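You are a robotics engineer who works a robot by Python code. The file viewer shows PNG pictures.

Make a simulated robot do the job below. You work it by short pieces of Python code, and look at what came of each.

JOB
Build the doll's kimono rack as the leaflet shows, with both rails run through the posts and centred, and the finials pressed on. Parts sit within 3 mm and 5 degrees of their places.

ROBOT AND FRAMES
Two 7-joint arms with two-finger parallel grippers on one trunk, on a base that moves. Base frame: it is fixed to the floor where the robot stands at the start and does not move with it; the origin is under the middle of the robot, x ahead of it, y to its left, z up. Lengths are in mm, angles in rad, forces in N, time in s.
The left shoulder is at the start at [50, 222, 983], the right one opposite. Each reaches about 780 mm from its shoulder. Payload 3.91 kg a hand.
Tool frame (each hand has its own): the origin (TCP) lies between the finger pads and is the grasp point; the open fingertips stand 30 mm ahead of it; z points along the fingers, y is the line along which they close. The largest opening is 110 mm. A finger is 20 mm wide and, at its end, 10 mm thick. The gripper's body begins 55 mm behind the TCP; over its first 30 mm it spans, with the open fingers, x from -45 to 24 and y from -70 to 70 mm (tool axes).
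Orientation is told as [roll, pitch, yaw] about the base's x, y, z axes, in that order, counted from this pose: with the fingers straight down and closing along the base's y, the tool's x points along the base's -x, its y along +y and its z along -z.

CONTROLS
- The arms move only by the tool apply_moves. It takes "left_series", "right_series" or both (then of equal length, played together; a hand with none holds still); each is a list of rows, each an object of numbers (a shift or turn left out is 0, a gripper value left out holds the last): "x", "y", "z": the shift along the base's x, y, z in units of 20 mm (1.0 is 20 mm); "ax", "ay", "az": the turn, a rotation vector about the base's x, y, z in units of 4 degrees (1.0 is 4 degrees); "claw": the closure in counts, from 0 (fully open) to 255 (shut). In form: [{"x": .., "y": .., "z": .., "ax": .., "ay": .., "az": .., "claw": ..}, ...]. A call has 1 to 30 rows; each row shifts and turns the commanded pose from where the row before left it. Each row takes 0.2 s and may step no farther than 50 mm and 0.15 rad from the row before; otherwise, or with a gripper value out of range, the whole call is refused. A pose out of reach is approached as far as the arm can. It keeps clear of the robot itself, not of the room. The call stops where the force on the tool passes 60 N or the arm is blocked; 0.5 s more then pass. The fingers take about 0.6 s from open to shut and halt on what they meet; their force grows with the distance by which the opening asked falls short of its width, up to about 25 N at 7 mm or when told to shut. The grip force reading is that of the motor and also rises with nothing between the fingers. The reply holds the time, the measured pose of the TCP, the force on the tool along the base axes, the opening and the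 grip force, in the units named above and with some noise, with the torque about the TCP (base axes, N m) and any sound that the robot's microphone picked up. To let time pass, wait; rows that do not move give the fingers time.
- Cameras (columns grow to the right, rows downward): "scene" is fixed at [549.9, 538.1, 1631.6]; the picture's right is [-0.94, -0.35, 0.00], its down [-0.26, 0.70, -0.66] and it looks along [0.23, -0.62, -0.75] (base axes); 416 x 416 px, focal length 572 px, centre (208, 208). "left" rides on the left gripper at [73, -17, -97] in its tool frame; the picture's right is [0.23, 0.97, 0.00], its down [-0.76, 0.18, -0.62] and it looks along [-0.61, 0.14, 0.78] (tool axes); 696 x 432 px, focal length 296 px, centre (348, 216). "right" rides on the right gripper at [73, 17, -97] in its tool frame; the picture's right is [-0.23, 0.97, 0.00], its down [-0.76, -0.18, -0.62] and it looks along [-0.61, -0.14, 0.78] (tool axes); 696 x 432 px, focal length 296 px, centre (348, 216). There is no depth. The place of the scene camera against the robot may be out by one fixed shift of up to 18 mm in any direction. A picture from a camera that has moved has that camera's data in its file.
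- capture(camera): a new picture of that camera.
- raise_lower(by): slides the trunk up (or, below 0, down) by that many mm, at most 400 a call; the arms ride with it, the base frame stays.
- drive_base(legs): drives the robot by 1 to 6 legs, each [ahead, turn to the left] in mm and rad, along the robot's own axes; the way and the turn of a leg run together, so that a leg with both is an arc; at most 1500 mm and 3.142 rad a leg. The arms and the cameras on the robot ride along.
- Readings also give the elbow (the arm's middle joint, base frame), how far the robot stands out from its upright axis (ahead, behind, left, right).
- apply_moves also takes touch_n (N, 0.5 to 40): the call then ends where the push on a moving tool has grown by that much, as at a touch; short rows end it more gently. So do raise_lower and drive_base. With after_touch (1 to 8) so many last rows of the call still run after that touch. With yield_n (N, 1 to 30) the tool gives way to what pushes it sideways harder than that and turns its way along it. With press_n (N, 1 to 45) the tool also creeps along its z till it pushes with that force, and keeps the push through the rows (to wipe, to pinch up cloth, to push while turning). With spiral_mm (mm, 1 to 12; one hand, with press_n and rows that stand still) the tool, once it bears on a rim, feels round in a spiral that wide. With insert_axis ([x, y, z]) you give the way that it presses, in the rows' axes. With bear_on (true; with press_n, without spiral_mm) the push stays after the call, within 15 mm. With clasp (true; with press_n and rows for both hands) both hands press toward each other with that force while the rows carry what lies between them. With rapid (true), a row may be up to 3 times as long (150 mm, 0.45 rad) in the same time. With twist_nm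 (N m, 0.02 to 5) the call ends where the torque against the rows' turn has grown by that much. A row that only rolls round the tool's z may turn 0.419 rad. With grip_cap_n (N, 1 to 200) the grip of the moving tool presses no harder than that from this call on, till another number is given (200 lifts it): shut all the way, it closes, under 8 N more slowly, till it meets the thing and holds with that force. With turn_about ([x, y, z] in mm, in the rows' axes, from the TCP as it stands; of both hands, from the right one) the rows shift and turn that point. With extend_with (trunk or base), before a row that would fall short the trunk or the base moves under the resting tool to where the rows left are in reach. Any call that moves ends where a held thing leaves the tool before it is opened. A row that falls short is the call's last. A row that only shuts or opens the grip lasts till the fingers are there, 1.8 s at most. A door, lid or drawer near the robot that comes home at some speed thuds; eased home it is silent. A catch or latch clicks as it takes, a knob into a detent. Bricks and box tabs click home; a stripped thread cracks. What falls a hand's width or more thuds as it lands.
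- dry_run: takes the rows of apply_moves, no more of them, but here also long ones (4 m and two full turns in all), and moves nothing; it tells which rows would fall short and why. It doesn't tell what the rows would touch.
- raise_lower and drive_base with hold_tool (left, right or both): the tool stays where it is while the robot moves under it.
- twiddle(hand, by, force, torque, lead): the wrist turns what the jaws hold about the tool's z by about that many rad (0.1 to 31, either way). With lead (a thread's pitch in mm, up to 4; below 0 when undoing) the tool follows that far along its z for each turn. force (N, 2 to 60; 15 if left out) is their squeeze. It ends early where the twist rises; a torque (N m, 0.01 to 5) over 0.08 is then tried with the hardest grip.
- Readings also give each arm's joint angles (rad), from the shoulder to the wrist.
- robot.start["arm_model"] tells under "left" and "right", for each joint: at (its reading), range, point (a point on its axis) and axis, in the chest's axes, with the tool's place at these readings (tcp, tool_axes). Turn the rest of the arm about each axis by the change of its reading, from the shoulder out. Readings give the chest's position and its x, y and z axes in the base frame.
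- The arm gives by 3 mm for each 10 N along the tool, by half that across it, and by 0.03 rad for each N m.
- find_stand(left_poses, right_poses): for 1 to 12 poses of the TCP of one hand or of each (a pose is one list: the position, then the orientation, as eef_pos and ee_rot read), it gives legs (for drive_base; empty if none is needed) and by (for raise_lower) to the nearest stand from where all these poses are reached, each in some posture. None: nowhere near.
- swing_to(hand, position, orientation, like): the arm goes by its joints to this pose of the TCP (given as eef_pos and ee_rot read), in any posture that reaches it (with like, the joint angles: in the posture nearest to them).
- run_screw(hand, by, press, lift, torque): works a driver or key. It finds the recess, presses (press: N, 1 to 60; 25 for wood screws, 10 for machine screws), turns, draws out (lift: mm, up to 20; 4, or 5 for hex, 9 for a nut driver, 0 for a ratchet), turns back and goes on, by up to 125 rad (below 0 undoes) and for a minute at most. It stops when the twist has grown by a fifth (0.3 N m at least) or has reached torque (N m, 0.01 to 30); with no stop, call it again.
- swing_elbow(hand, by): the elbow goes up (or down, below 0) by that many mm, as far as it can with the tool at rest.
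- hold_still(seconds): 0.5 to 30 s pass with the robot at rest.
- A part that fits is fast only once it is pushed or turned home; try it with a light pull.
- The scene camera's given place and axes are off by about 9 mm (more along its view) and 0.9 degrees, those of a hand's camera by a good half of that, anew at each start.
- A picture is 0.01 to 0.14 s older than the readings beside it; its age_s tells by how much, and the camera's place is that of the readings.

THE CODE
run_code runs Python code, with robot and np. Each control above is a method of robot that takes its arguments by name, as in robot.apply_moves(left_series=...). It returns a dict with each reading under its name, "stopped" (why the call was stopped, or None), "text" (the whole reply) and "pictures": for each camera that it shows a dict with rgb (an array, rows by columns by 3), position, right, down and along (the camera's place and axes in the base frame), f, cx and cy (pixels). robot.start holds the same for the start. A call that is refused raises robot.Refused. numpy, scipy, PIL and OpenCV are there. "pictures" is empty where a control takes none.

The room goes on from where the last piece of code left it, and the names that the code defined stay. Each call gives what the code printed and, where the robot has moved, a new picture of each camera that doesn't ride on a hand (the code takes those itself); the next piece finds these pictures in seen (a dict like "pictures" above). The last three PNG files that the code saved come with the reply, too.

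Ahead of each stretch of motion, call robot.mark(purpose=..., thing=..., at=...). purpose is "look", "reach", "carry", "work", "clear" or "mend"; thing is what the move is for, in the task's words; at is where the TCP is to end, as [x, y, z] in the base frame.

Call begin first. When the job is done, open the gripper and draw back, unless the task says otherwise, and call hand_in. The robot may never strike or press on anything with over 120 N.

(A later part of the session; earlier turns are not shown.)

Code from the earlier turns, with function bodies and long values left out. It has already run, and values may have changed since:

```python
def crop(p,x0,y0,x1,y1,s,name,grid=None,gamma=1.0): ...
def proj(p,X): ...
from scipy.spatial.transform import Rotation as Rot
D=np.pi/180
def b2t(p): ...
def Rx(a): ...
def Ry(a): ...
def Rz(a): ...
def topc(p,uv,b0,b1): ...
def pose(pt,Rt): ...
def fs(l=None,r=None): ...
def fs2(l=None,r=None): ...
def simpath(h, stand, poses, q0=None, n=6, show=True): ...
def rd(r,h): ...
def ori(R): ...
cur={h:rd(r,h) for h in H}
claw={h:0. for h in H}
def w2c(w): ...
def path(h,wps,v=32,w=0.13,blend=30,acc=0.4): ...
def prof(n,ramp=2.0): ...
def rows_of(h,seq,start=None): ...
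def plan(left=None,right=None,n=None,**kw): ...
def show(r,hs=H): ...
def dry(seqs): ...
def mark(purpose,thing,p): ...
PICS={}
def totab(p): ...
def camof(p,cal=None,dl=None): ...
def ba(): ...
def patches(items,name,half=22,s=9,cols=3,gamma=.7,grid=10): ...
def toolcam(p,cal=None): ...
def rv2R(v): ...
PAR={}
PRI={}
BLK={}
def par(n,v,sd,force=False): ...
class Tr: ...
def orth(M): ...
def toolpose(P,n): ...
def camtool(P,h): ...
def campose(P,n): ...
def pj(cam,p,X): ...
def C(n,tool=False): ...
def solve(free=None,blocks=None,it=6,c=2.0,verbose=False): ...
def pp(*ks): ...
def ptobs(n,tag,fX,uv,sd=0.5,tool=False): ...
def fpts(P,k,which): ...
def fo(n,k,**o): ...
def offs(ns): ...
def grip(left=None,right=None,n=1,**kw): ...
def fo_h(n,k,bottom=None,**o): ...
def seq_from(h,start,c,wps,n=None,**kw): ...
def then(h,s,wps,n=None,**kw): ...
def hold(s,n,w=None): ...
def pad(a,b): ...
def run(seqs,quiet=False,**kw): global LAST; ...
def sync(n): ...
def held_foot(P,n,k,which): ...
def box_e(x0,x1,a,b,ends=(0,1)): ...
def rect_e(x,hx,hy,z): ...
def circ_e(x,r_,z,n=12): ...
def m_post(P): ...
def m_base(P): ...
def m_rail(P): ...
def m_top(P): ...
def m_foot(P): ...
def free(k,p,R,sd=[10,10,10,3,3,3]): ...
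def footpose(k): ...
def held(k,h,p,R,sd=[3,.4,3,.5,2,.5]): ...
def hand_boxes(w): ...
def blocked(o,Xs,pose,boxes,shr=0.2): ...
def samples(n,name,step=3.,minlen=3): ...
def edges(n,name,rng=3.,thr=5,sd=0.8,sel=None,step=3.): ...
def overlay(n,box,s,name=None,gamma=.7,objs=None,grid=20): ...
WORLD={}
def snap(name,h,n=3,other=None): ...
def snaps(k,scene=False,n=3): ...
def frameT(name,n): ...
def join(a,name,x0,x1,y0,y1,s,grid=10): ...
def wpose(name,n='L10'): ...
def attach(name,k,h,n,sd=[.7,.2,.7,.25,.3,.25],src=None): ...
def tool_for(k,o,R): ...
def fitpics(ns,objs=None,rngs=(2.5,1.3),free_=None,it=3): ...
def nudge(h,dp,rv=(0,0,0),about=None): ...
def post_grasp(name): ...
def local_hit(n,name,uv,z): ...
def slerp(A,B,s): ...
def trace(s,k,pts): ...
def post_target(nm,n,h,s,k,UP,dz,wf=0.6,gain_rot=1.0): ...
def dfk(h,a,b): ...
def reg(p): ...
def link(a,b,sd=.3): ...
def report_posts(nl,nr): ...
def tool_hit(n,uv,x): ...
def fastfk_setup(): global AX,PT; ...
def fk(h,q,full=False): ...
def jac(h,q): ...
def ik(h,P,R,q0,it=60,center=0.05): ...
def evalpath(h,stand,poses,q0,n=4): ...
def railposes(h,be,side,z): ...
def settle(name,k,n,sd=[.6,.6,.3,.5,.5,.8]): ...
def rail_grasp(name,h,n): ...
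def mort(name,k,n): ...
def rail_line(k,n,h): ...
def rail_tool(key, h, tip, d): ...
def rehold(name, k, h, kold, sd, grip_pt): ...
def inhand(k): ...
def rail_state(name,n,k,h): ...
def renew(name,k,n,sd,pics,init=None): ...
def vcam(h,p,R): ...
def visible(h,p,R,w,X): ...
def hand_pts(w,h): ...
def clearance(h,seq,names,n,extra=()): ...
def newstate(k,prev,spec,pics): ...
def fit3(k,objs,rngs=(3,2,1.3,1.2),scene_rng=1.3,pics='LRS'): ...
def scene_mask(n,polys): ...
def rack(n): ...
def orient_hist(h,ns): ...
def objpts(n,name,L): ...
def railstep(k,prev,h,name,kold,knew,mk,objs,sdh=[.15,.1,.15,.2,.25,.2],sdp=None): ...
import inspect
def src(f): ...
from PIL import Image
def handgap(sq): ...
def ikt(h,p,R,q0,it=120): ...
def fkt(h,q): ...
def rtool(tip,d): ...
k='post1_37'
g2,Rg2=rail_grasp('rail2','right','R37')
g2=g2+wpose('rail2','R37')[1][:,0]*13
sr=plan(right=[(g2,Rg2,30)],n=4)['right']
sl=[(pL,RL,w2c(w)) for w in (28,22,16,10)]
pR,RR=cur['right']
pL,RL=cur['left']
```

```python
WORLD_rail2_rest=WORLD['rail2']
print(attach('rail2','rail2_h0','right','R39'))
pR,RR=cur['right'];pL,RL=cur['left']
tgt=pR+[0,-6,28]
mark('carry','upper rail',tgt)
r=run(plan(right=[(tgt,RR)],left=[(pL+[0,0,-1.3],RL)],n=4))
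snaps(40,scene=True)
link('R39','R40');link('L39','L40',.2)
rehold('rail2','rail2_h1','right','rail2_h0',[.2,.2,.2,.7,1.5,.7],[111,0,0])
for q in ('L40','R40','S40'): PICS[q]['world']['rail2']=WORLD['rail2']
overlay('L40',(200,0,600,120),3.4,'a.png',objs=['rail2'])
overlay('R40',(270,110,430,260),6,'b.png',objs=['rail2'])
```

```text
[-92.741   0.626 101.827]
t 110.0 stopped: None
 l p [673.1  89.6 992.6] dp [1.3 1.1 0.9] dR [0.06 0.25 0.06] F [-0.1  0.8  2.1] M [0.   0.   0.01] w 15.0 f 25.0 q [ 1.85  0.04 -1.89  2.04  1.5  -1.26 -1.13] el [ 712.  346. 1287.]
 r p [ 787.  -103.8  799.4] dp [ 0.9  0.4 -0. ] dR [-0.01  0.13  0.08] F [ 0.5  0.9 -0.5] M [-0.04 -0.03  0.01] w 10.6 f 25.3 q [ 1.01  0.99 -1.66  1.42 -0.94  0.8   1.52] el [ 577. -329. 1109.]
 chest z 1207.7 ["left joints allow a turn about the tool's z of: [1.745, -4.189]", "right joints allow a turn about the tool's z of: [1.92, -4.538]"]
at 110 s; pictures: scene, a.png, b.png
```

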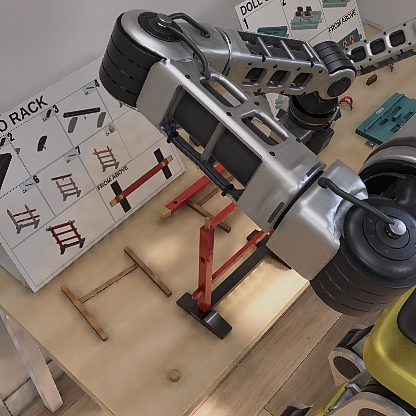

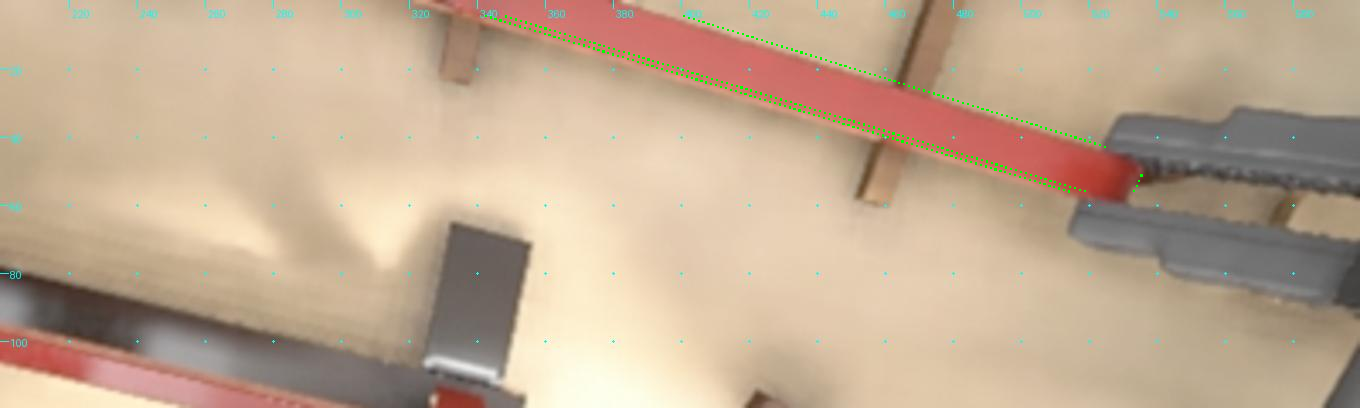

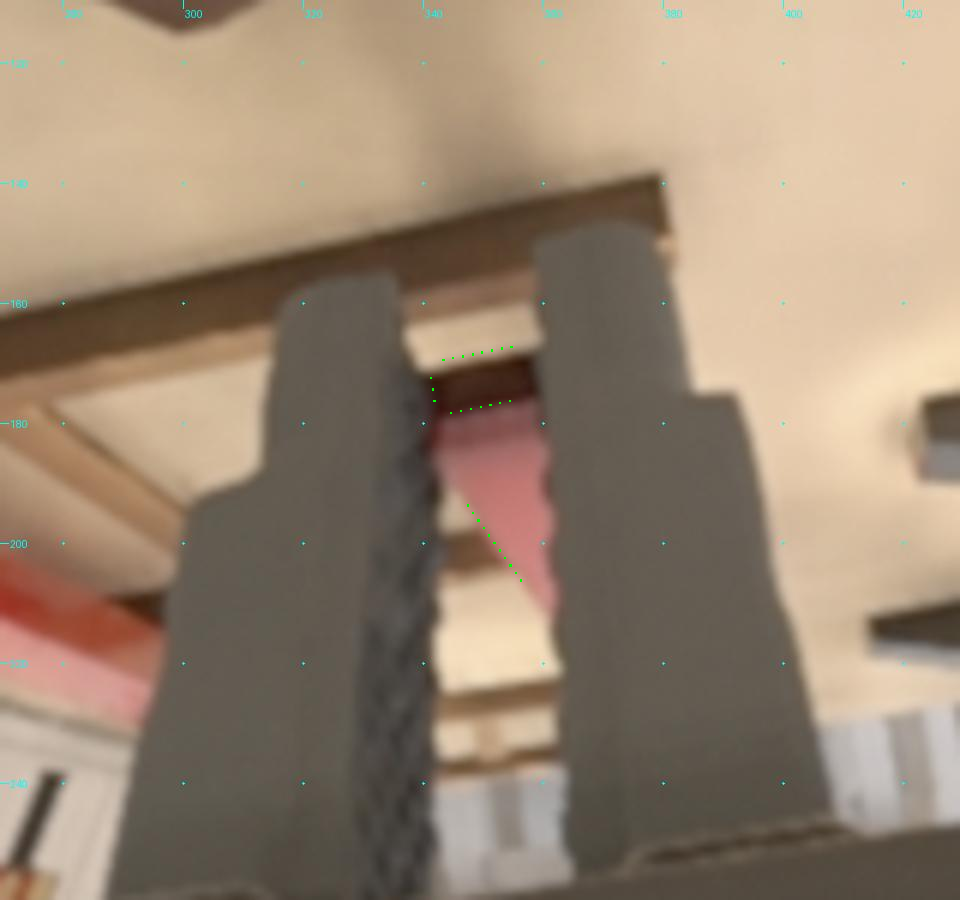

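```python
Pk=['L40','R40','S40']
newstate(40,'L37',dict(post1=[.3,.7,.3,2,.7,.5],post2=[.3,.4,.2,.3,.3,.7],rail1=[.4,1,.4,.4,.3,.3]),Pk)
for rng in (3,2,1.3):
    for nm in ['post1','rail1','base','footA','footB','post2','rail2']: edges('L40',nm,rng=rng)
    for nm in ['post1','footA']: edges('S40',nm,rng=min(rng,1.5))
    for nm in ['rail2','top']: edges('R40',nm,rng=rng)
    solve(it=3)
rack('L40');pp('rail2_h1');print(wpose('rail2','R40'),wpose('rail1','L40')[0],toolpose(PAR,'R40')[0],toolpose(PAR,'L40')[0])
a=mort('post2',1,'L40');b=mort('post1',1,'L40');b[2]=911.8;d2=(b-a)/np.linalg.norm(b-a);print(a,b,d2)
sync('R40')
pa,Ra=rail_tool('rail2_h1','right',a-d2*16,d2);print(pa,Ra.round(3))
pR,RR=cur['right']
RW=[((778,-165,855),slerp(RR,Ra,.3)),((725,-200,902),slerp(RR,Ra,.78)),(pa-d2*8,Ra),(pa,Ra)]
sq=plan(right=RW,v=26,w=.1)
q,Rq=inhand('rail2_h1')[:2] if len(inhand('rail2_h1'))>=2 else None
for p,R,c in sq['right']:
    print((p+R@(q-Rq[:,0]*PAR['rail'][0])).round(0),end=' ')
dry(sq)
```

```text
post1 base [678.11 288.34 772.14] top [678.51 282.17 982.05] lean u,v (deg) [ 0.11 -1.68] yaw -0.6
post2 base [676.46  89.11 771.82] top [676.41  88.5  981.82] lean u,v (deg) [-0.01 -0.17] yaw 0.1
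bar holes [677.79 288.68 765.87] [676.68  88.69 765.65] feet [678.16 288.56 759.66] [677.03  88.56 759.57]
rail2_h1 [-0.17 -0.16 -0.13  0.08  0.42 -0.11] +- [0.17 0.16 0.18 0.52 0.78 0.46]
(array([787.365,  32.462, 780.848]), array([[-0.001,  1.   ,  0.   ],
       [-1.   , -0.001,  0.01 ],
       [ 0.01 , -0.   ,  1.   ]])) [677.652 189.707 831.472] [ 787.063 -104.078  799.873] [672.734  88.852 992.035]
[676.427  88.703 911.585] [678.376 284.237 911.8  ] [0.01  1.    0.001]
[ 655.964 -188.38   911.143] [[ 0.642 -0.002  0.766]
 [-0.766  0.002  0.642]
 [-0.003 -1.    -0.001]]
[788. 153. 783.] [788. 146. 790.] [788. 133. 802.] [788. 121. 813.] [788. 109. 825.] [786.  99. 835.] [782.  92. 844.] [777.  87. 851.] [772.  83. 858.] [767.  78. 866.] [761.  74. 873.] [755.  69. 881.] [749.  65. 889.] [738.  63. 895.] [723.  62. 900.] [705.  63. 905.] [687.  65. 909.] [677.  67. 911.] [676.  73. 912.] 19 rows; dry: every row is in reach
at 110 s; pictures: scene
```

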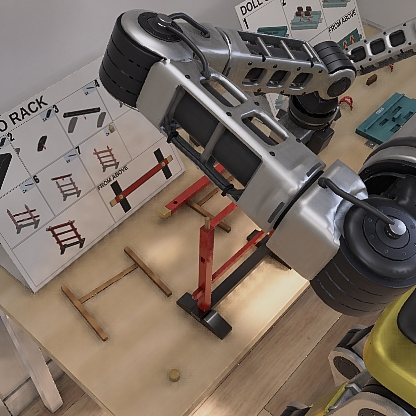

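```python
mark('carry','upper rail to the right post',pa)
r=run(sq)
snaps(41,scene=True)
link('L40','L41',.15)
Pk=['L41','R41','S41']
newstate(41,'L40',dict(post1=[.3,.5,.2,1.5,.5,.4],post2=[.2,.3,.15,.2,.2,.3],rail1=[.3,.7,.3,.3,.2,.2]),Pk)
rehold('rail2','rail2_h2','right','rail2_h1',[.2,.2,.2,1,1.5,1],[111,0,0])
for q in Pk: PICS[q]['world']['rail2']=WORLD['rail2']
overlay('L41',(280,90,696,290),3.3,'a.png',objs=['rail2','post2','rail1'])
overlay('R41',(0,0,696,432),2,'b.png',objs=['rail2','post2','post1','rail1','base','footA','footB'])
```

```text
t 114.2 stopped: None
 r p [ 655.4 -188.6  910.7] dp [-0.6 -0.2 -0.4] dR [-0.04 -0.02  0.4 ] F [-0.2  0.  -0.6] M [-0.01 -0.01 -0.01] w 10.6 f 25.0 q [-0.07  1.52 -1.2   1.87  0.92  1.13 -1.65] el [ 431. -387. 1177.]
 chest z 1207.7 ["right joints allow a turn about the tool's z of: [4.538, -1.222]"]
at 114 s; pictures: scene, a.png, b.png
```

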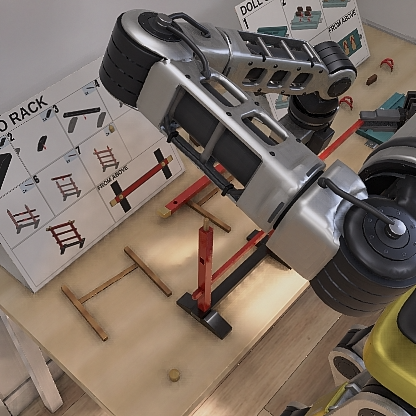

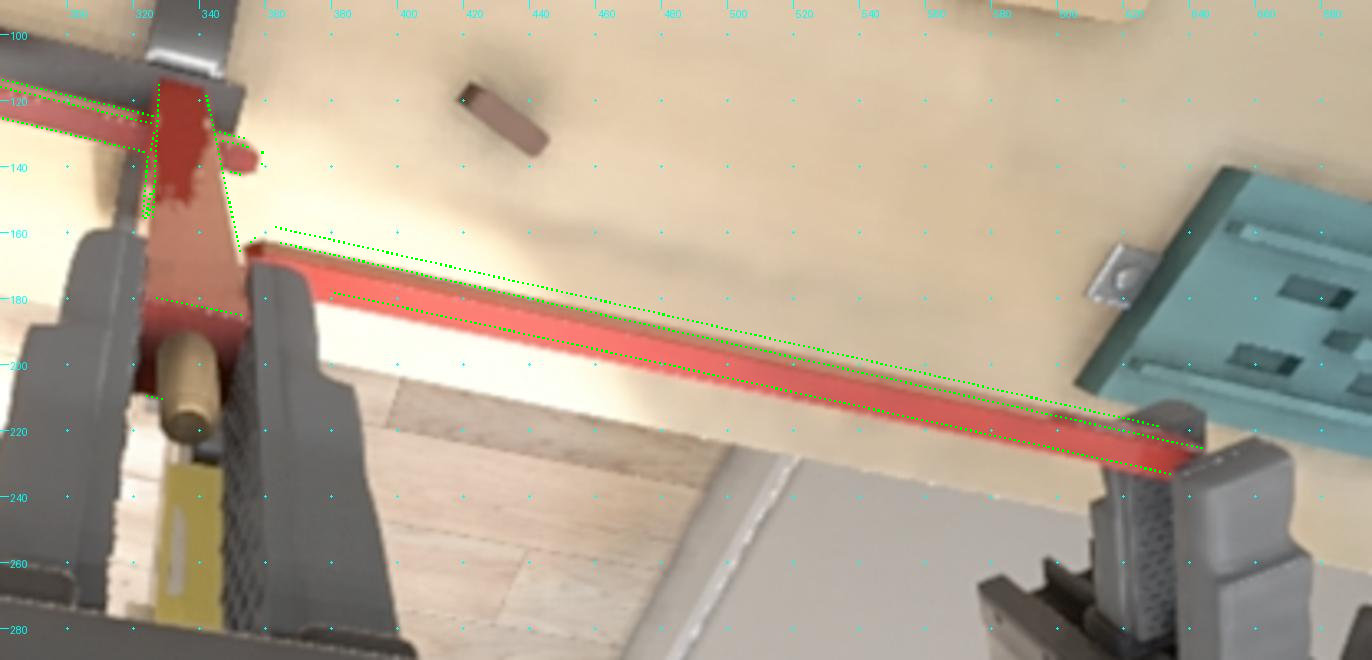

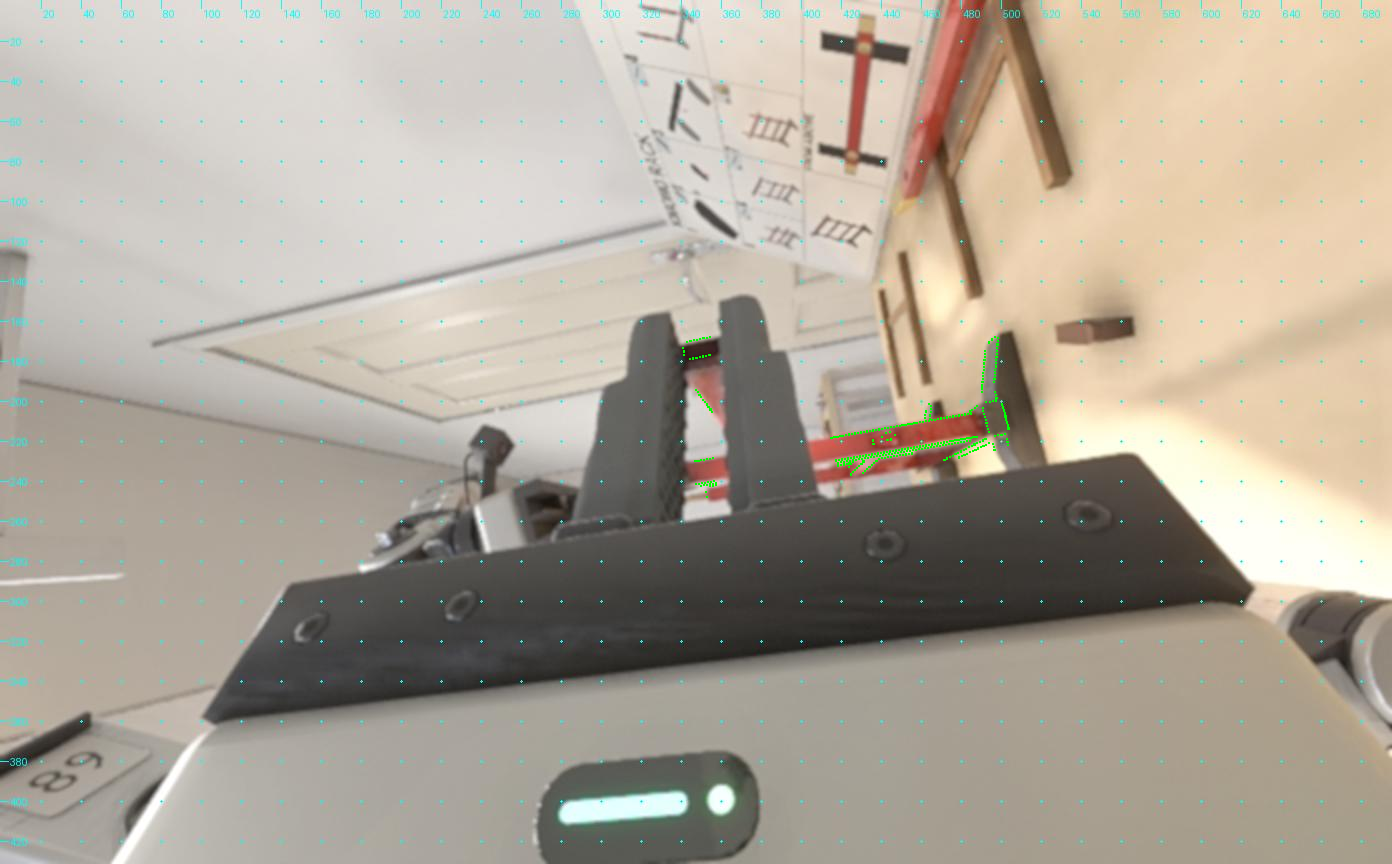

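```python
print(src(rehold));print(PAR['rail2_h2'],PAR['rail2_h1'],PAR['rail2_h0'])
def tipof(n,h='right',name='rail2'):
    o,R=wpose(name,n);return o+R[:,0]*PAR['rail'][0]*(1 if h=='left' else -1)
for j in range(3,6):
    t0=tipof('R41');PAR['rail2_h2'][j]+=1;print(j,(tipof('R41')-t0).round(2));PAR['rail2_h2'][j]-=1
overlay('S41',(310,100,380,170),12,'a.png',objs=['rail2'])
overlay('R41',(320,150,440,260),9,'b.png',objs=['rail2','post2'])
crop(PICS['R41'],320,150,440,260,9,'c.png',gamma=.7)
```

```text
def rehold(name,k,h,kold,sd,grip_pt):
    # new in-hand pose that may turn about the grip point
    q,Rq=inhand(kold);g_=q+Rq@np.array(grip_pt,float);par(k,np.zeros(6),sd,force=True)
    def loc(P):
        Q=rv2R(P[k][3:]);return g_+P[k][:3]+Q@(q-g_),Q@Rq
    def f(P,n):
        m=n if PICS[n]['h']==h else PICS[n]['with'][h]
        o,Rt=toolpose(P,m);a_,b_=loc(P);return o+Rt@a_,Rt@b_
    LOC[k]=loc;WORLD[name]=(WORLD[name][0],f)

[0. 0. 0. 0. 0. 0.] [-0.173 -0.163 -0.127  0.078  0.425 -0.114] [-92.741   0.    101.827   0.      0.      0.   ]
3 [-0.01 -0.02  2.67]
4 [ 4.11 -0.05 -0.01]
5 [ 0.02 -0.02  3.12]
at 114 s; pictures: a.png, b.png, c.png
```

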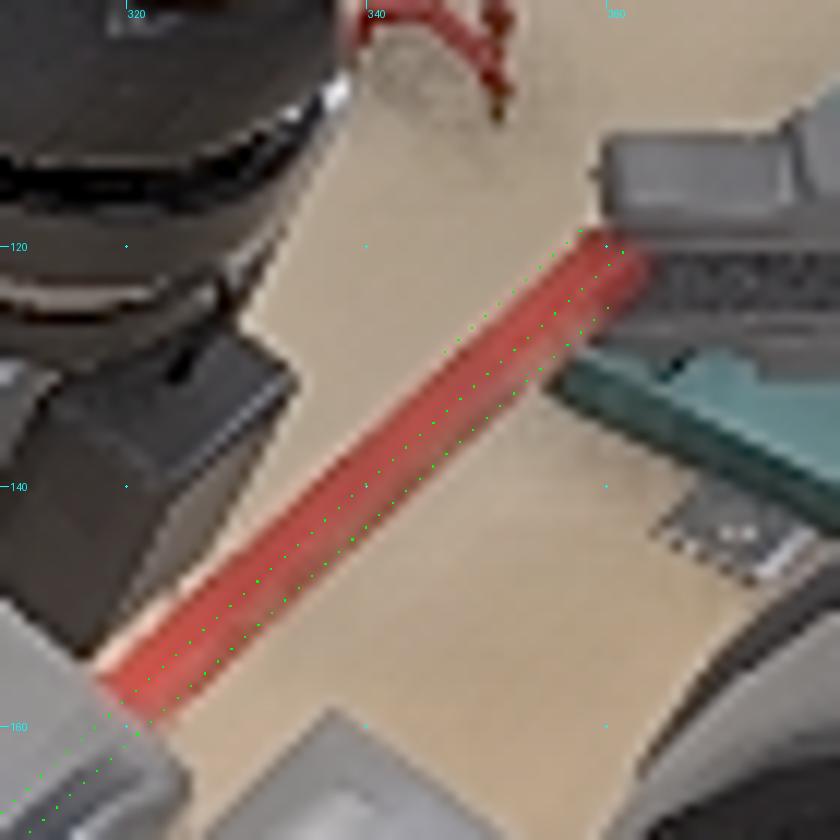

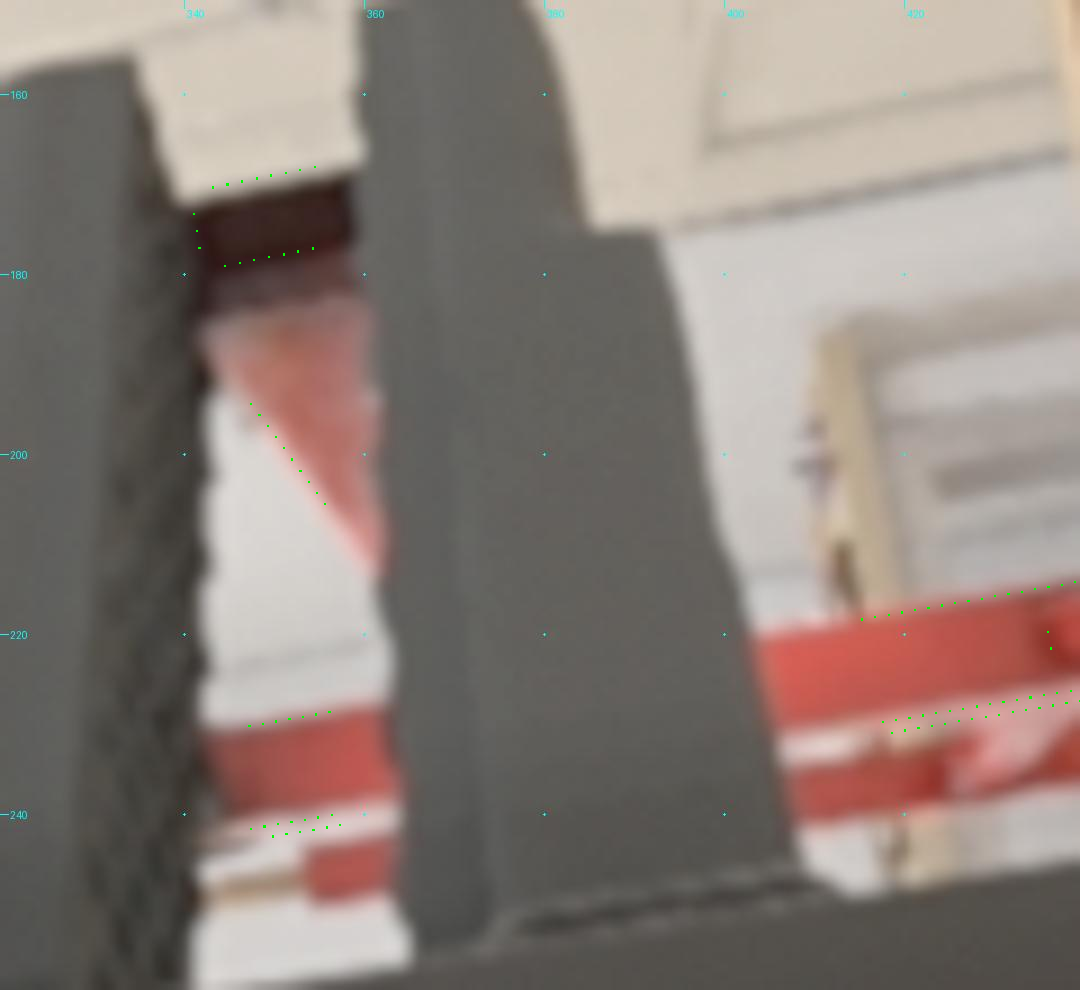

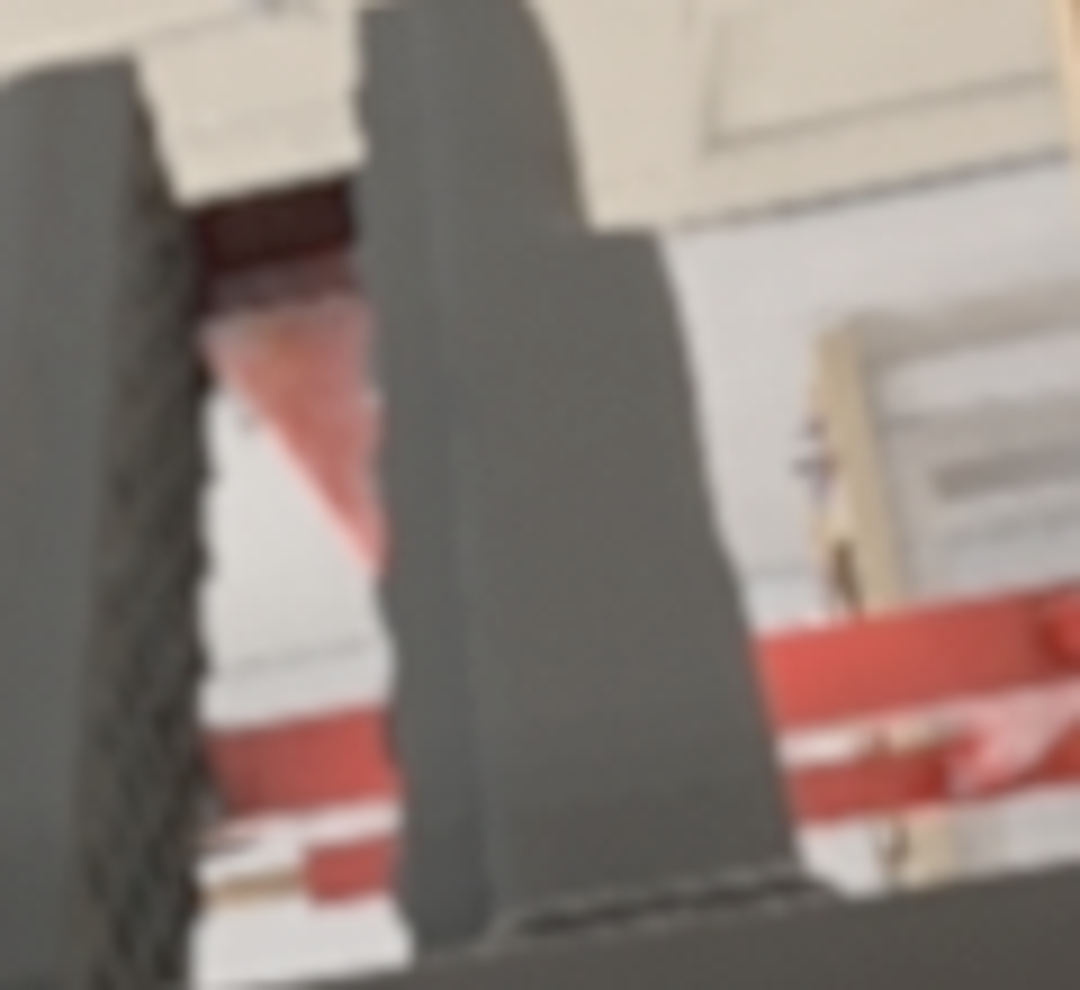

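```python
PAR['rail2_h2'][4]=-0.8
for rng in (3,2,1.3,1.2):
    for nm in ['post1','rail1','base','footA','footB','post2','rail2']: edges('L41',nm,rng=rng)
    for nm in ['post1','footA']: edges('S41',nm,rng=min(rng,1.5))
    for nm in ['rail2','post2','footB','base','top']: edges('R41',nm,rng=min(rng,2))
    solve(it=3)
rack('L41');pp('rail2_h2');rail_state('rail2','R41',1,'right');print(toolpose(PAR,'R41'),cur['right'])
overlay('L41',(330,140,660,260),4.2,'a.png',objs=['rail2','post2'])
overlay('S41',(310,100,380,170),12,'b.png',objs=['rail2'])
crop(PICS['L41'],335,145,395,195,16,'c.png',gamma=.8,grid=10)
```

```text
post1 base [678.14 288.42 772.2 ] top [678.29 284.86 982.17] lean u,v (deg) [ 0.04 -0.97] yaw -0.6
post2 base [676.41  89.14 771.8 ] top [676.06  88.32 981.8 ] lean u,v (deg) [-0.09 -0.23] yaw 0.1
bar holes [677.79 288.66 765.87] [676.68  88.67 765.7 ] feet [678.15 288.54 759.66] [677.04  88.56 759.55]
rail2_h2 [-0.3   0.12 -0.17 -0.37 -0.68 -0.52] +- [0.15 0.17 0.18 0.76 0.2  0.73]
tip (along,u,z) [-15.38  -5.77  -3.18] end [-264.36   -1.09   -0.23] roll -0.06
(array([ 654.747, -188.003,  910.61 ]), array([[ 0.647, -0.002,  0.762],
       [-0.762,  0.002,  0.647],
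       [-0.003, -1.   , -0.   ]])) (array([ 655.964, -188.38 ,  911.143]), array([[ 0.642, -0.002,  0.766],
       [-0.766,  0.002,  0.642],
       [-0.003, -1.   , -0.001]]))
at 114 s; pictures: a.png, b.png, c.png
```

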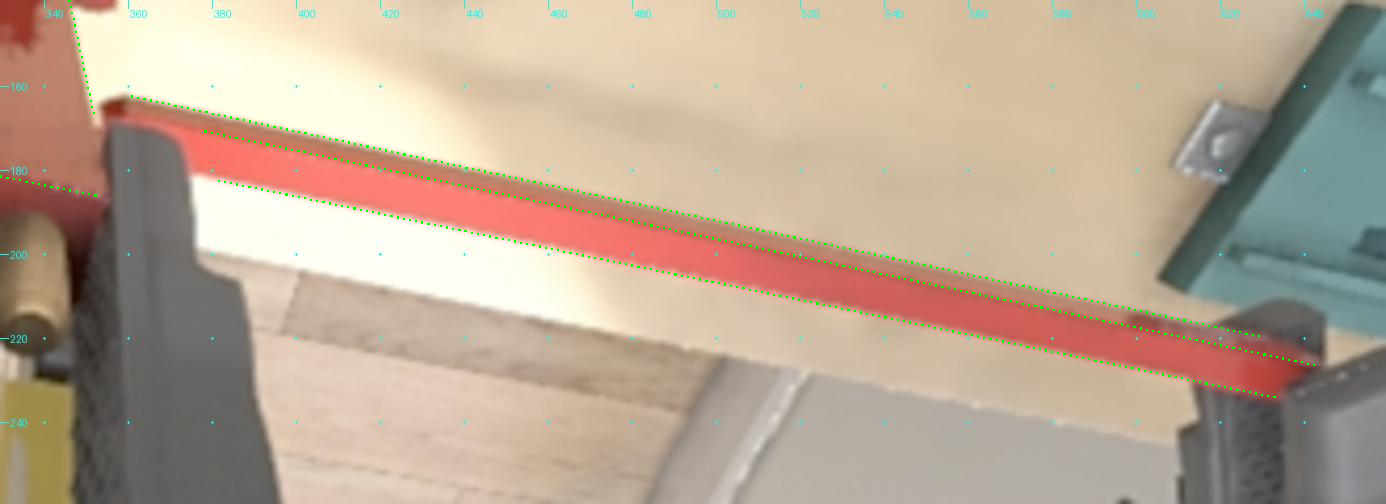

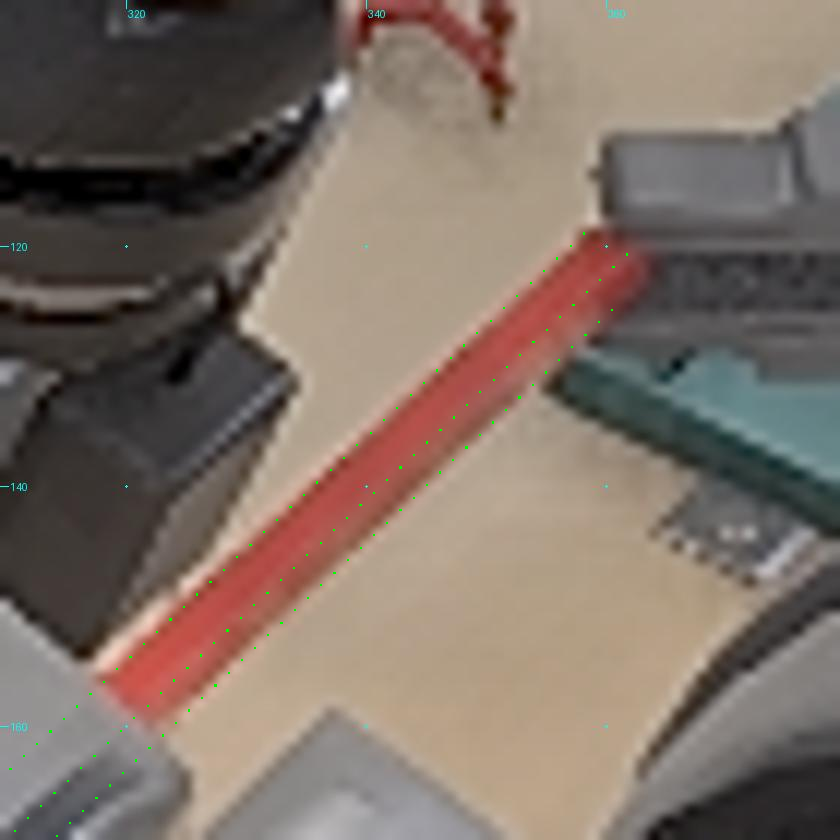

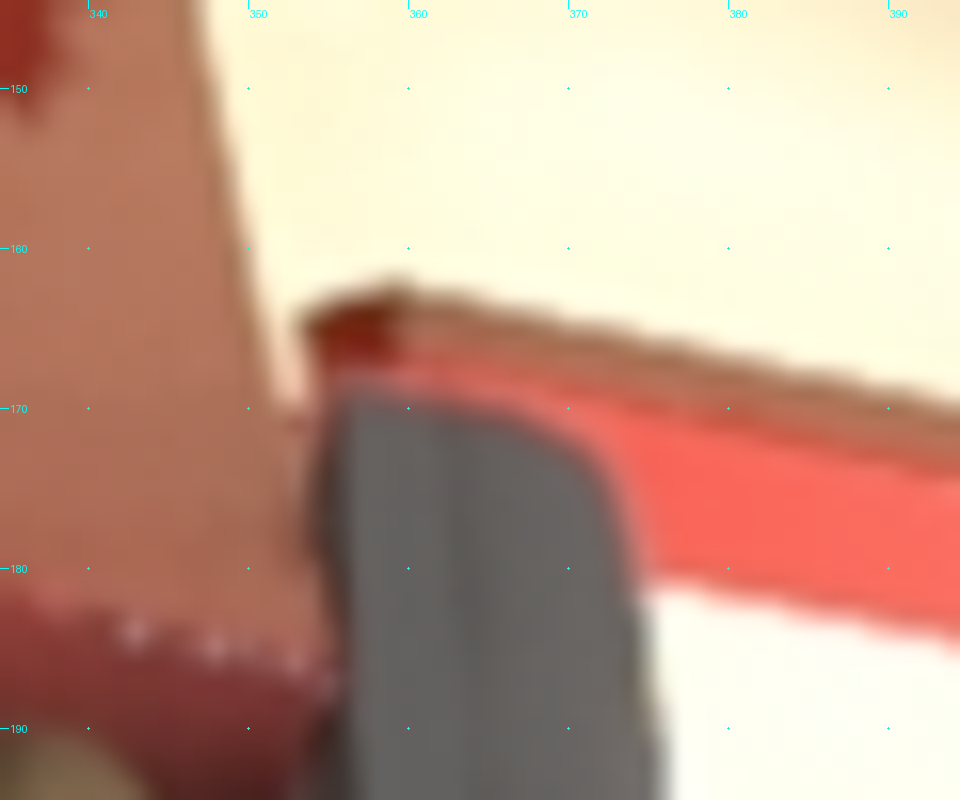

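```python
from scipy.ndimage import map_coordinates
def prof_edge(n,p0,p1,L=4,N=9,ch=lambda im:im[...,1]):
    im=ch(PICS[n]['rgb'].astype(float));p0=np.array(p0,float);p1=np.array(p1,float);t=(p1-p0)/np.linalg.norm(p1-p0);nn=np.array([-t[1],t[0]])
    ss=np.arange(-L,L+.01,.1);out=[]
    for s in np.linspace(0,1,N):
        c=p0+s*(p1-p0);v=np.mean([map_coordinates(im,[c[1]+nn[1]*ss+t[1]*k-.5,c[0]+nn[0]*ss+t[0]*k-.5],order=3) for k in(-.7,0,.7)],0)
        lo,hi=v[:8].mean(),v[-8:].mean();f=(v-lo)/(hi-lo);out.append(L-np.sum(f)*.1+.05)
    return np.array(out)
for n in ('R39','R40','R41'):
    for nm,ch in (('G',lambda im:im[...,1]),('R-G',lambda im:im[...,0]-im[...,1])):
        print(n,nm,prof_edge(n,(348,194.5),(358,208.5),L=2.6,N=8,ch=ch).round(2))
def railedge(n,sy,sz,xs):
    o,R=wpose('rail2',n);return proj(C(n),np.array([o+R@[x,sy*PAR['rail'][1],sz*PAR['rail'][2]] for x in xs]))
xs=np.linspace(110,-120,12)
for n in ('R40','R41'):
    for sy in (1,-1):
        P_=railedge(n,sy,1,xs);t=np.array([10,14.])/np.hypot(10,14);nn=np.array([-t[1],t[0]])
        al=(P_-[348,194.5])@t;of=(P_-[348,194.5])@nn
        if np.abs(of).min()<3: print(n,sy,np.interp(np.linspace(0,17.2,8),al,of).round(2),np.interp([0,17.2],al,xs))
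from PIL import ImageDraw
ims=[Image.fromarray(PICS[n]['rgb'][160:225,332:372]).resize((400,650),Image.BICUBIC) for n in('R39','R40','R41')]
W=Image.new('RGB',(1200,650));[W.paste(im,(400*i,0)) for i,im in enumerate(ims)];W.save('a.png')
```

```text
R39 G [ 1.42  0.51 -0.05 -0.04  0.08  0.03  0.01  0.26]
R39 R-G [ 0.05 -0.03 -0.16 -0.18 -0.17 -0.2  -0.17  0.01]
R40 G [ 0.06 -0.87  0.43  0.34  0.09  1.38  0.14  0.22]
R40 R-G [-0.15 -0.02  0.12  0.19  0.14  0.01 -0.16 -0.04]
R41 G [ 0.28 -0.04 -0.2  -0.07 -0.17 -0.16 -0.02 -0.12]
R41 R-G [0.47 0.38 0.42 0.48 0.43 0.41 0.57 0.68]
R40 1 [ 0.39  0.32  0.25  0.17  0.1   0.02 -0.05 -0.12] [101.674  62.596]
R41 1 [ 0.39  0.32  0.25  0.17  0.1   0.02 -0.05 -0.12] [101.674  62.596]
at 114 s; pictures: a.png
```

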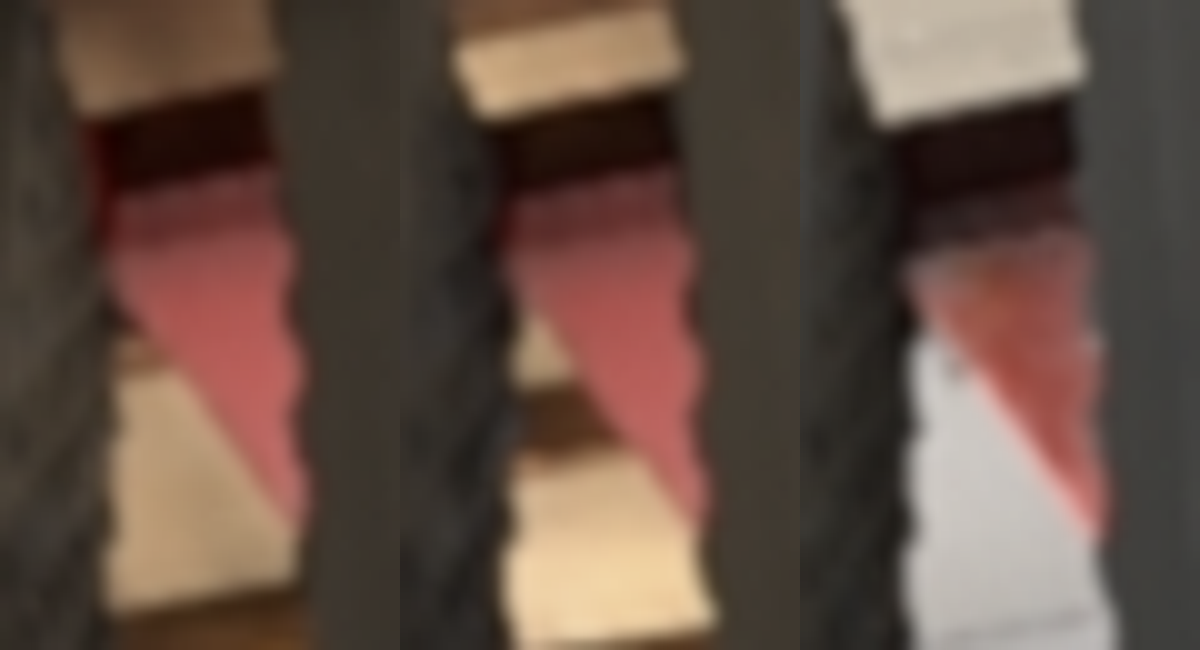

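```python
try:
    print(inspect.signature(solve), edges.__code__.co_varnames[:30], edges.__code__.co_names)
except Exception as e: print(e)
# direct silhouette measurement in the scene picture
o,R=wpose('rail2','S41');hl,hy,hz=PAR['rail'][:3]
def sil(n,xs,sgn):
    o,R=wpose('rail2',n);return proj(C(n),np.array([o+R@[x,sgn[0]*hy,sgn[1]*hz] for x in xs]))
for sg in ((1,1),(1,-1),(-1,1),(-1,-1)):
    P_=sil('S41',[100,10],sg);print(sg,P_.round(1).tolist())
    for nm,ch in (('G',lambda im:im[...,1]),('R-G',lambda im:im[...,0]-im[...,1])):
        print('   ',nm,prof_edge('S41',P_[0]+.5,P_[1]+.5,L=2.2,N=10,ch=ch).round(2))
```

```text
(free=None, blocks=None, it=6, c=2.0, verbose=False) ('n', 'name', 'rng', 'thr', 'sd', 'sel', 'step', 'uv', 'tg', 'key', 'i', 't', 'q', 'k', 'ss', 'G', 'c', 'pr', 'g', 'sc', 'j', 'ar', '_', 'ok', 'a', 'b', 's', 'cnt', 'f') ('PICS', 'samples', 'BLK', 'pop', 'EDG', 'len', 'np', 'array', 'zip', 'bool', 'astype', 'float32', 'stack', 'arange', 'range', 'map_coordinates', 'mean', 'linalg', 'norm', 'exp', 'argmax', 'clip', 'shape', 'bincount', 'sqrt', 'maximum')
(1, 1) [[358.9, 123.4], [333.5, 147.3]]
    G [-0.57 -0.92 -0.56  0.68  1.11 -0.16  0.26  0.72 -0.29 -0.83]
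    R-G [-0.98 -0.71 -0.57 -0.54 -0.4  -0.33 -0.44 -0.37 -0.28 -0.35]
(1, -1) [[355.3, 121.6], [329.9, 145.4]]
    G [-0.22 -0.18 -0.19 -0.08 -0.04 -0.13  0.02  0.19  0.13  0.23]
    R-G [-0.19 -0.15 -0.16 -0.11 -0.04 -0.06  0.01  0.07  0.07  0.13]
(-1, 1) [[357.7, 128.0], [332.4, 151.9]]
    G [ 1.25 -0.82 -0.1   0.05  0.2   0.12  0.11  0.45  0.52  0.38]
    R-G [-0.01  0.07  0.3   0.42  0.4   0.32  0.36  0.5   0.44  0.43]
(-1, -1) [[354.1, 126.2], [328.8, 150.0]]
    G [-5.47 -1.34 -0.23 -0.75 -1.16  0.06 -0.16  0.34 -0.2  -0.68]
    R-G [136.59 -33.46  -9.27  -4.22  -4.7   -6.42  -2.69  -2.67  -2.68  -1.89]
at 114 s; pictures: none, as the robot has not moved
```

```python
for it in range(3):
    try:
        edges('S41','rail2',rng=1.3,sd=.5,sel=lambda uv:(uv[...,0]>323)&(uv[...,0]<356))
    except Exception as e:
        print('sel',e);edges('S41','rail2',rng=1.3,sd=.5,sel=lambda q,*a:(q[0]>323)&(q[0]<356))
    edges('L41','rail2',rng=1.3);edges('R41','rail2',rng=1.3)
    solve(it=3)
pp('rail2_h2');rail_state('rail2','R41',1,'right');print(toolpose(PAR,'R41')[0]);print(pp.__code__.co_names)
```

```text
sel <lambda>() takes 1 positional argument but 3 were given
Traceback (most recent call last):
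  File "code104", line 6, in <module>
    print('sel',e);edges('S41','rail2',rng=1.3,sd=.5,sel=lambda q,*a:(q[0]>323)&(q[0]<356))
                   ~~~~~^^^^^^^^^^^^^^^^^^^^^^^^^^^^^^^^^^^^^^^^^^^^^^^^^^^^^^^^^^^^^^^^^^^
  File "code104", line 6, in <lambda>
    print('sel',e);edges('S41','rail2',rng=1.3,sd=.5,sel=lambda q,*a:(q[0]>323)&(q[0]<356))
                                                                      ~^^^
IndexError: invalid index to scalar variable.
at 114 s; pictures: none, as the robot has not moved
```

```python
_seen=[]
def _s(*a):
    _seen.append(a);return True
edges('S41','rail2',rng=1.3,sd=.5,sel=_s);print(_seen[:3],len(_seen))
```

```text
[(np.int64(1), np.float64(0.02257934631545425), array([293.318, 188.963])), (np.int64(1), np.float64(0.0501465274533106), array([295.52 , 186.876])), (np.int64(1), np.float64(0.0778989030034954), array([297.723, 184.789]))] 96
at 114 s; pictures: none, as the robot has not moved
```

```python
for it in range(3):
    edges('S41','rail2',rng=1.3,sd=.5,sel=lambda i,t,q:323<q[0]<356)
    edges('L41','rail2',rng=1.3);edges('R41','rail2',rng=1.3)
    solve(it=3)
pp('rail2_h2');rail_state('rail2','R41',1,'right');print(toolpose(PAR,'R41')[0]);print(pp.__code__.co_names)
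```

```text
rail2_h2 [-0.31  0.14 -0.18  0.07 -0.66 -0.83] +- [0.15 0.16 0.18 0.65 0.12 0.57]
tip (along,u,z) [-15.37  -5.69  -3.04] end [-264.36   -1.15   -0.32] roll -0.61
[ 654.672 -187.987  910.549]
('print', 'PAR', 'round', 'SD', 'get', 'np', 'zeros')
at 114 s; pictures: none, as the robot has not moved
```

```python
sync('R41')
a=mort('post2',1,'L41');b=mort('post1',1,'L41');b[2]=911.8;d2=(b-a)/np.linalg.norm(b-a)
tip=a-d2*10.5+[0,0,-.6];end=a-d2*260;dd=(tip-end)/np.linalg.norm(tip-end)
pa,Ra=rail_tool('rail2_h2','right',tip,dd);print(pa,cur['right'][0],Rot.from_matrix(Ra@cur['right'][1].T).as_rotvec()/D)
mark('carry','upper rail to the right post',pa)
r=run(plan(right=[(pa,Ra)],n=4),touch_n=3)
def step2(k,prev,kold,knew,sdh=[.1,.1,.1,.25,.25,.25],sdp=None,S=True):
    snaps(k,scene=True);link('R%s'%prev,'R%s'%k);link('L%s'%prev,'L%s'%k,.15);Pk=['%s%s'%(c,k) for c in 'LRS']
    sp=dict(post1=[.3,.5,.2,1.,.5,.4],post2=[.2,.3,.15,.2,.2,.3],rail1=[.3,.7,.3,.3,.2,.2]);sp.update(sdp or {})
    newstate(k,'L%s'%prev,sp,Pk);rehold('rail2',knew,'right',kold,sdh,[116,0,0])
    for q in Pk: PICS[q]['world']['rail2']=WORLD['rail2']
    refit2(k,knew)
def refit2(k,knew,rngs=(2.5,1.5,1.2)):
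    for rng in rngs:
        for nm in ['post1','rail1','base','footA','footB','post2','rail2']: edges('L%s'%k,nm,rng=rng)
        for nm in ['post1','footA']: edges('S%s'%k,nm,rng=min(rng,1.5))
        edges('S%s'%k,'rail2',rng=1.3,sd=.5,sel=lambda i,t,q:(323<q[0]<356) or q[0]<232)
        for nm in ['rail2','post2','post1','footB','base','top']: edges('R%s'%k,nm,rng=min(rng,2))
        solve(it=3)
    rack('L%s'%k);pp(knew);rail_state('rail2','R%s'%k,1,'right');print('tool',toolpose(PAR,'R%s'%k)[0].round(2))
step2(42,41,'rail2_h2','rail2_h3')
overlay('L42',(330,140,660,260),4.2,'a.png',objs=['rail2','post2'])
crop(PICS['L42'],335,145,395,195,16,'c.png',gamma=.8,grid=10)
```

```text
[ 655.646 -182.865  911.146] [ 654.672 -187.987  910.549] [ 0.449  0.606 -1.05 ]
t 115.3 stopped: None
 r p [ 656.3 -183.9  910.5] dp [ 0.7 -1.  -0.6] dR [ 0.25  0.09 -0.34] F [-0.8 -0.2  1. ] M [-0.    0.03  0.02] w 10.6 f 25.1 q [-0.08  1.52 -1.2   1.9   0.96  1.11 -1.67] el [ 430. -388. 1177.]
 chest z 1207.7 ["right joints allow a turn about the tool's z of: [4.538, -1.222]"]
post1 base [678.08 288.5  772.23] top [678.46 285.66 982.21] lean u,v (deg) [ 0.1  -0.78] yaw -0.6
post2 base [676.47  89.16 771.79] top [676.17  87.97 981.79] lean u,v (deg) [-0.08 -0.32] yaw 0.1
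bar holes [677.78 288.63 765.87] [676.69  88.63 765.73] feet [678.15 288.53 759.66] [677.04  88.55 759.52]
rail2_h3 [-0.05  0.03 -0.02 -0.07 -0.03 -0.12] +- [0.09 0.09 0.09 0.23 0.09 0.22]
tip (along,u,z) [-10.79   1.6   -0.13] end [-259.82    0.17    0.21] roll 0.04
tool [ 655.92 -183.29  911.1 ]
at 115 s; pictures: scene, a.png, c.png
```

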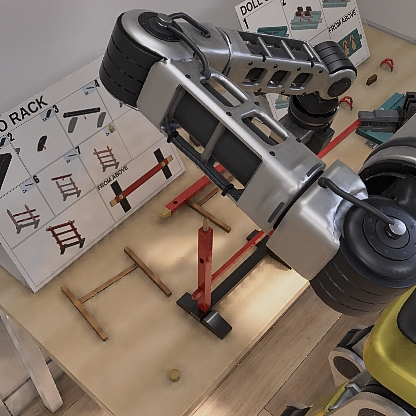

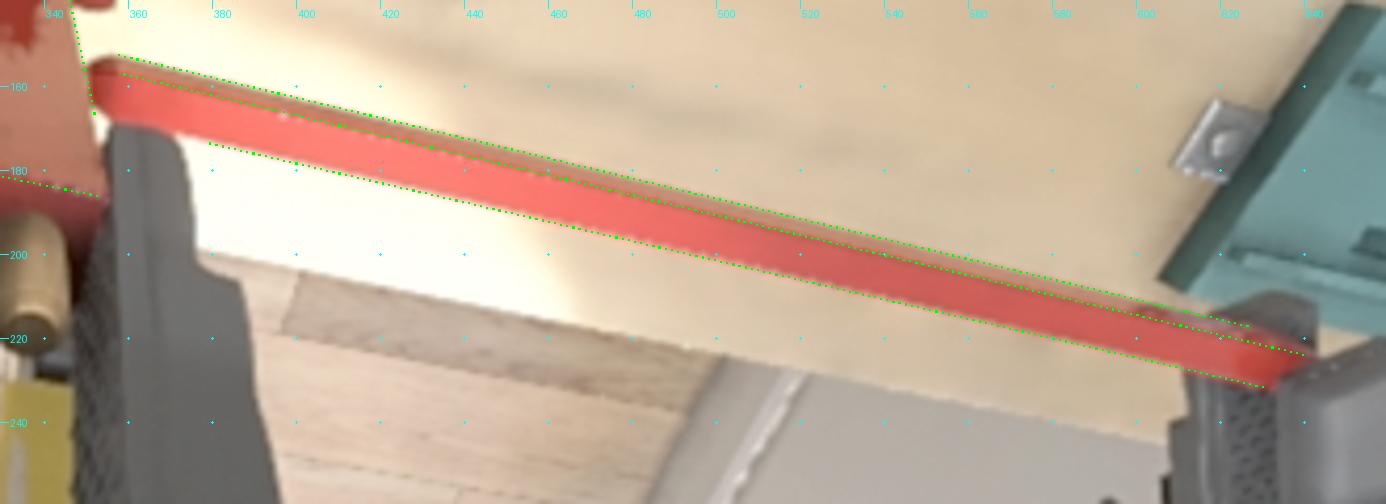

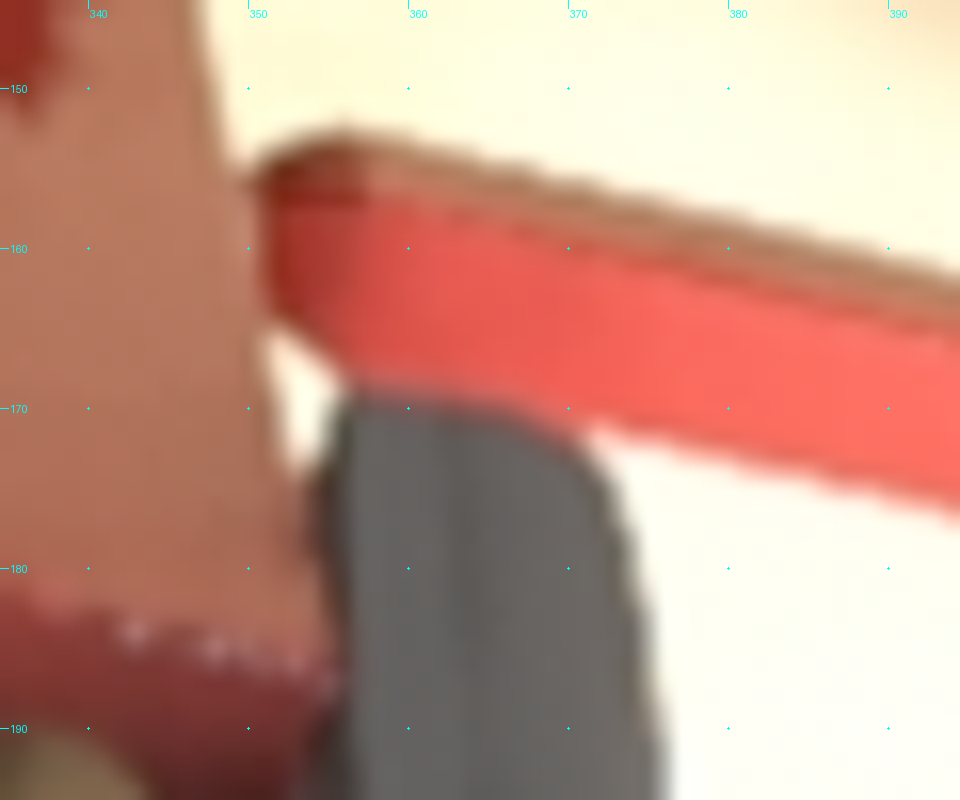

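```python
p,R=cur['right']
p1=p+[-1.3,0,-.4]+d2*1.0;tgt=p1+d2*26
mark('work','upper rail through the right post',tgt)
c=claw['right']
s=[(p1,R,c)]+[(p1+d2*x,R,c) for x in (2,4.5,7,11,16,21,26)]
r=run({'right':s},touch_n=3)
step2(43,42,'rail2_h3','rail2_h4',sdh=[.1,.1,.1,.35,.35,.35])
overlay('L43',(280,130,660,260),3.6,'a.png',objs=['rail2','post2'])
```

```text
t 116.6 stopped: stopped in row 4 (right hand): the force on the tool changed by as much as was asked; the commanded pose now lies on the row's line, as far along as the tool got
 r p [ 655.3 -180.7  911.6] dp [ 0.9 -5.8  0.8] dR [ 0.15  0.22 -0.28] F [ 0.7  0.1 -0.3] M [-0.03 -0.01  0.01] w 10.6 f 25.2 q [-0.08  1.52 -1.21  1.9   0.96  1.11 -1.68] el [ 430. -388. 1177.]
 chest z 1207.6 ["right joints allow a turn about the tool's z of: [4.538, -1.222]", "stopped in row 4 (right hand): the force on the tool changed by as much as was asked; the commanded pose now lies on the row's line, as far along as the tool got"]
post1 base [678.1  288.73 772.19] top [678.54 288.4  982.19] lean u,v (deg) [ 0.12 -0.09] yaw -0.7
post2 base [676.51  89.3  771.78] top [676.17  87.99 981.78] lean u,v (deg) [-0.09 -0.36] yaw 0.1
bar holes [677.77 288.62 765.87] [676.68  88.62 765.78] feet [678.16 288.47 759.64] [677.06  88.58 759.54]
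rail2_h4 [-0.03  0.01 -0.02  0.1  -0.06 -0.01] +- [0.09 0.09 0.09 0.3  0.1  0.29]
tip (along,u,z) [-8.27 -0.51  0.12] end [-257.27   -1.46    0.42] roll 0.0
tool [ 654.33 -180.7   911.36]
at 117 s; pictures: scene, a.png
```

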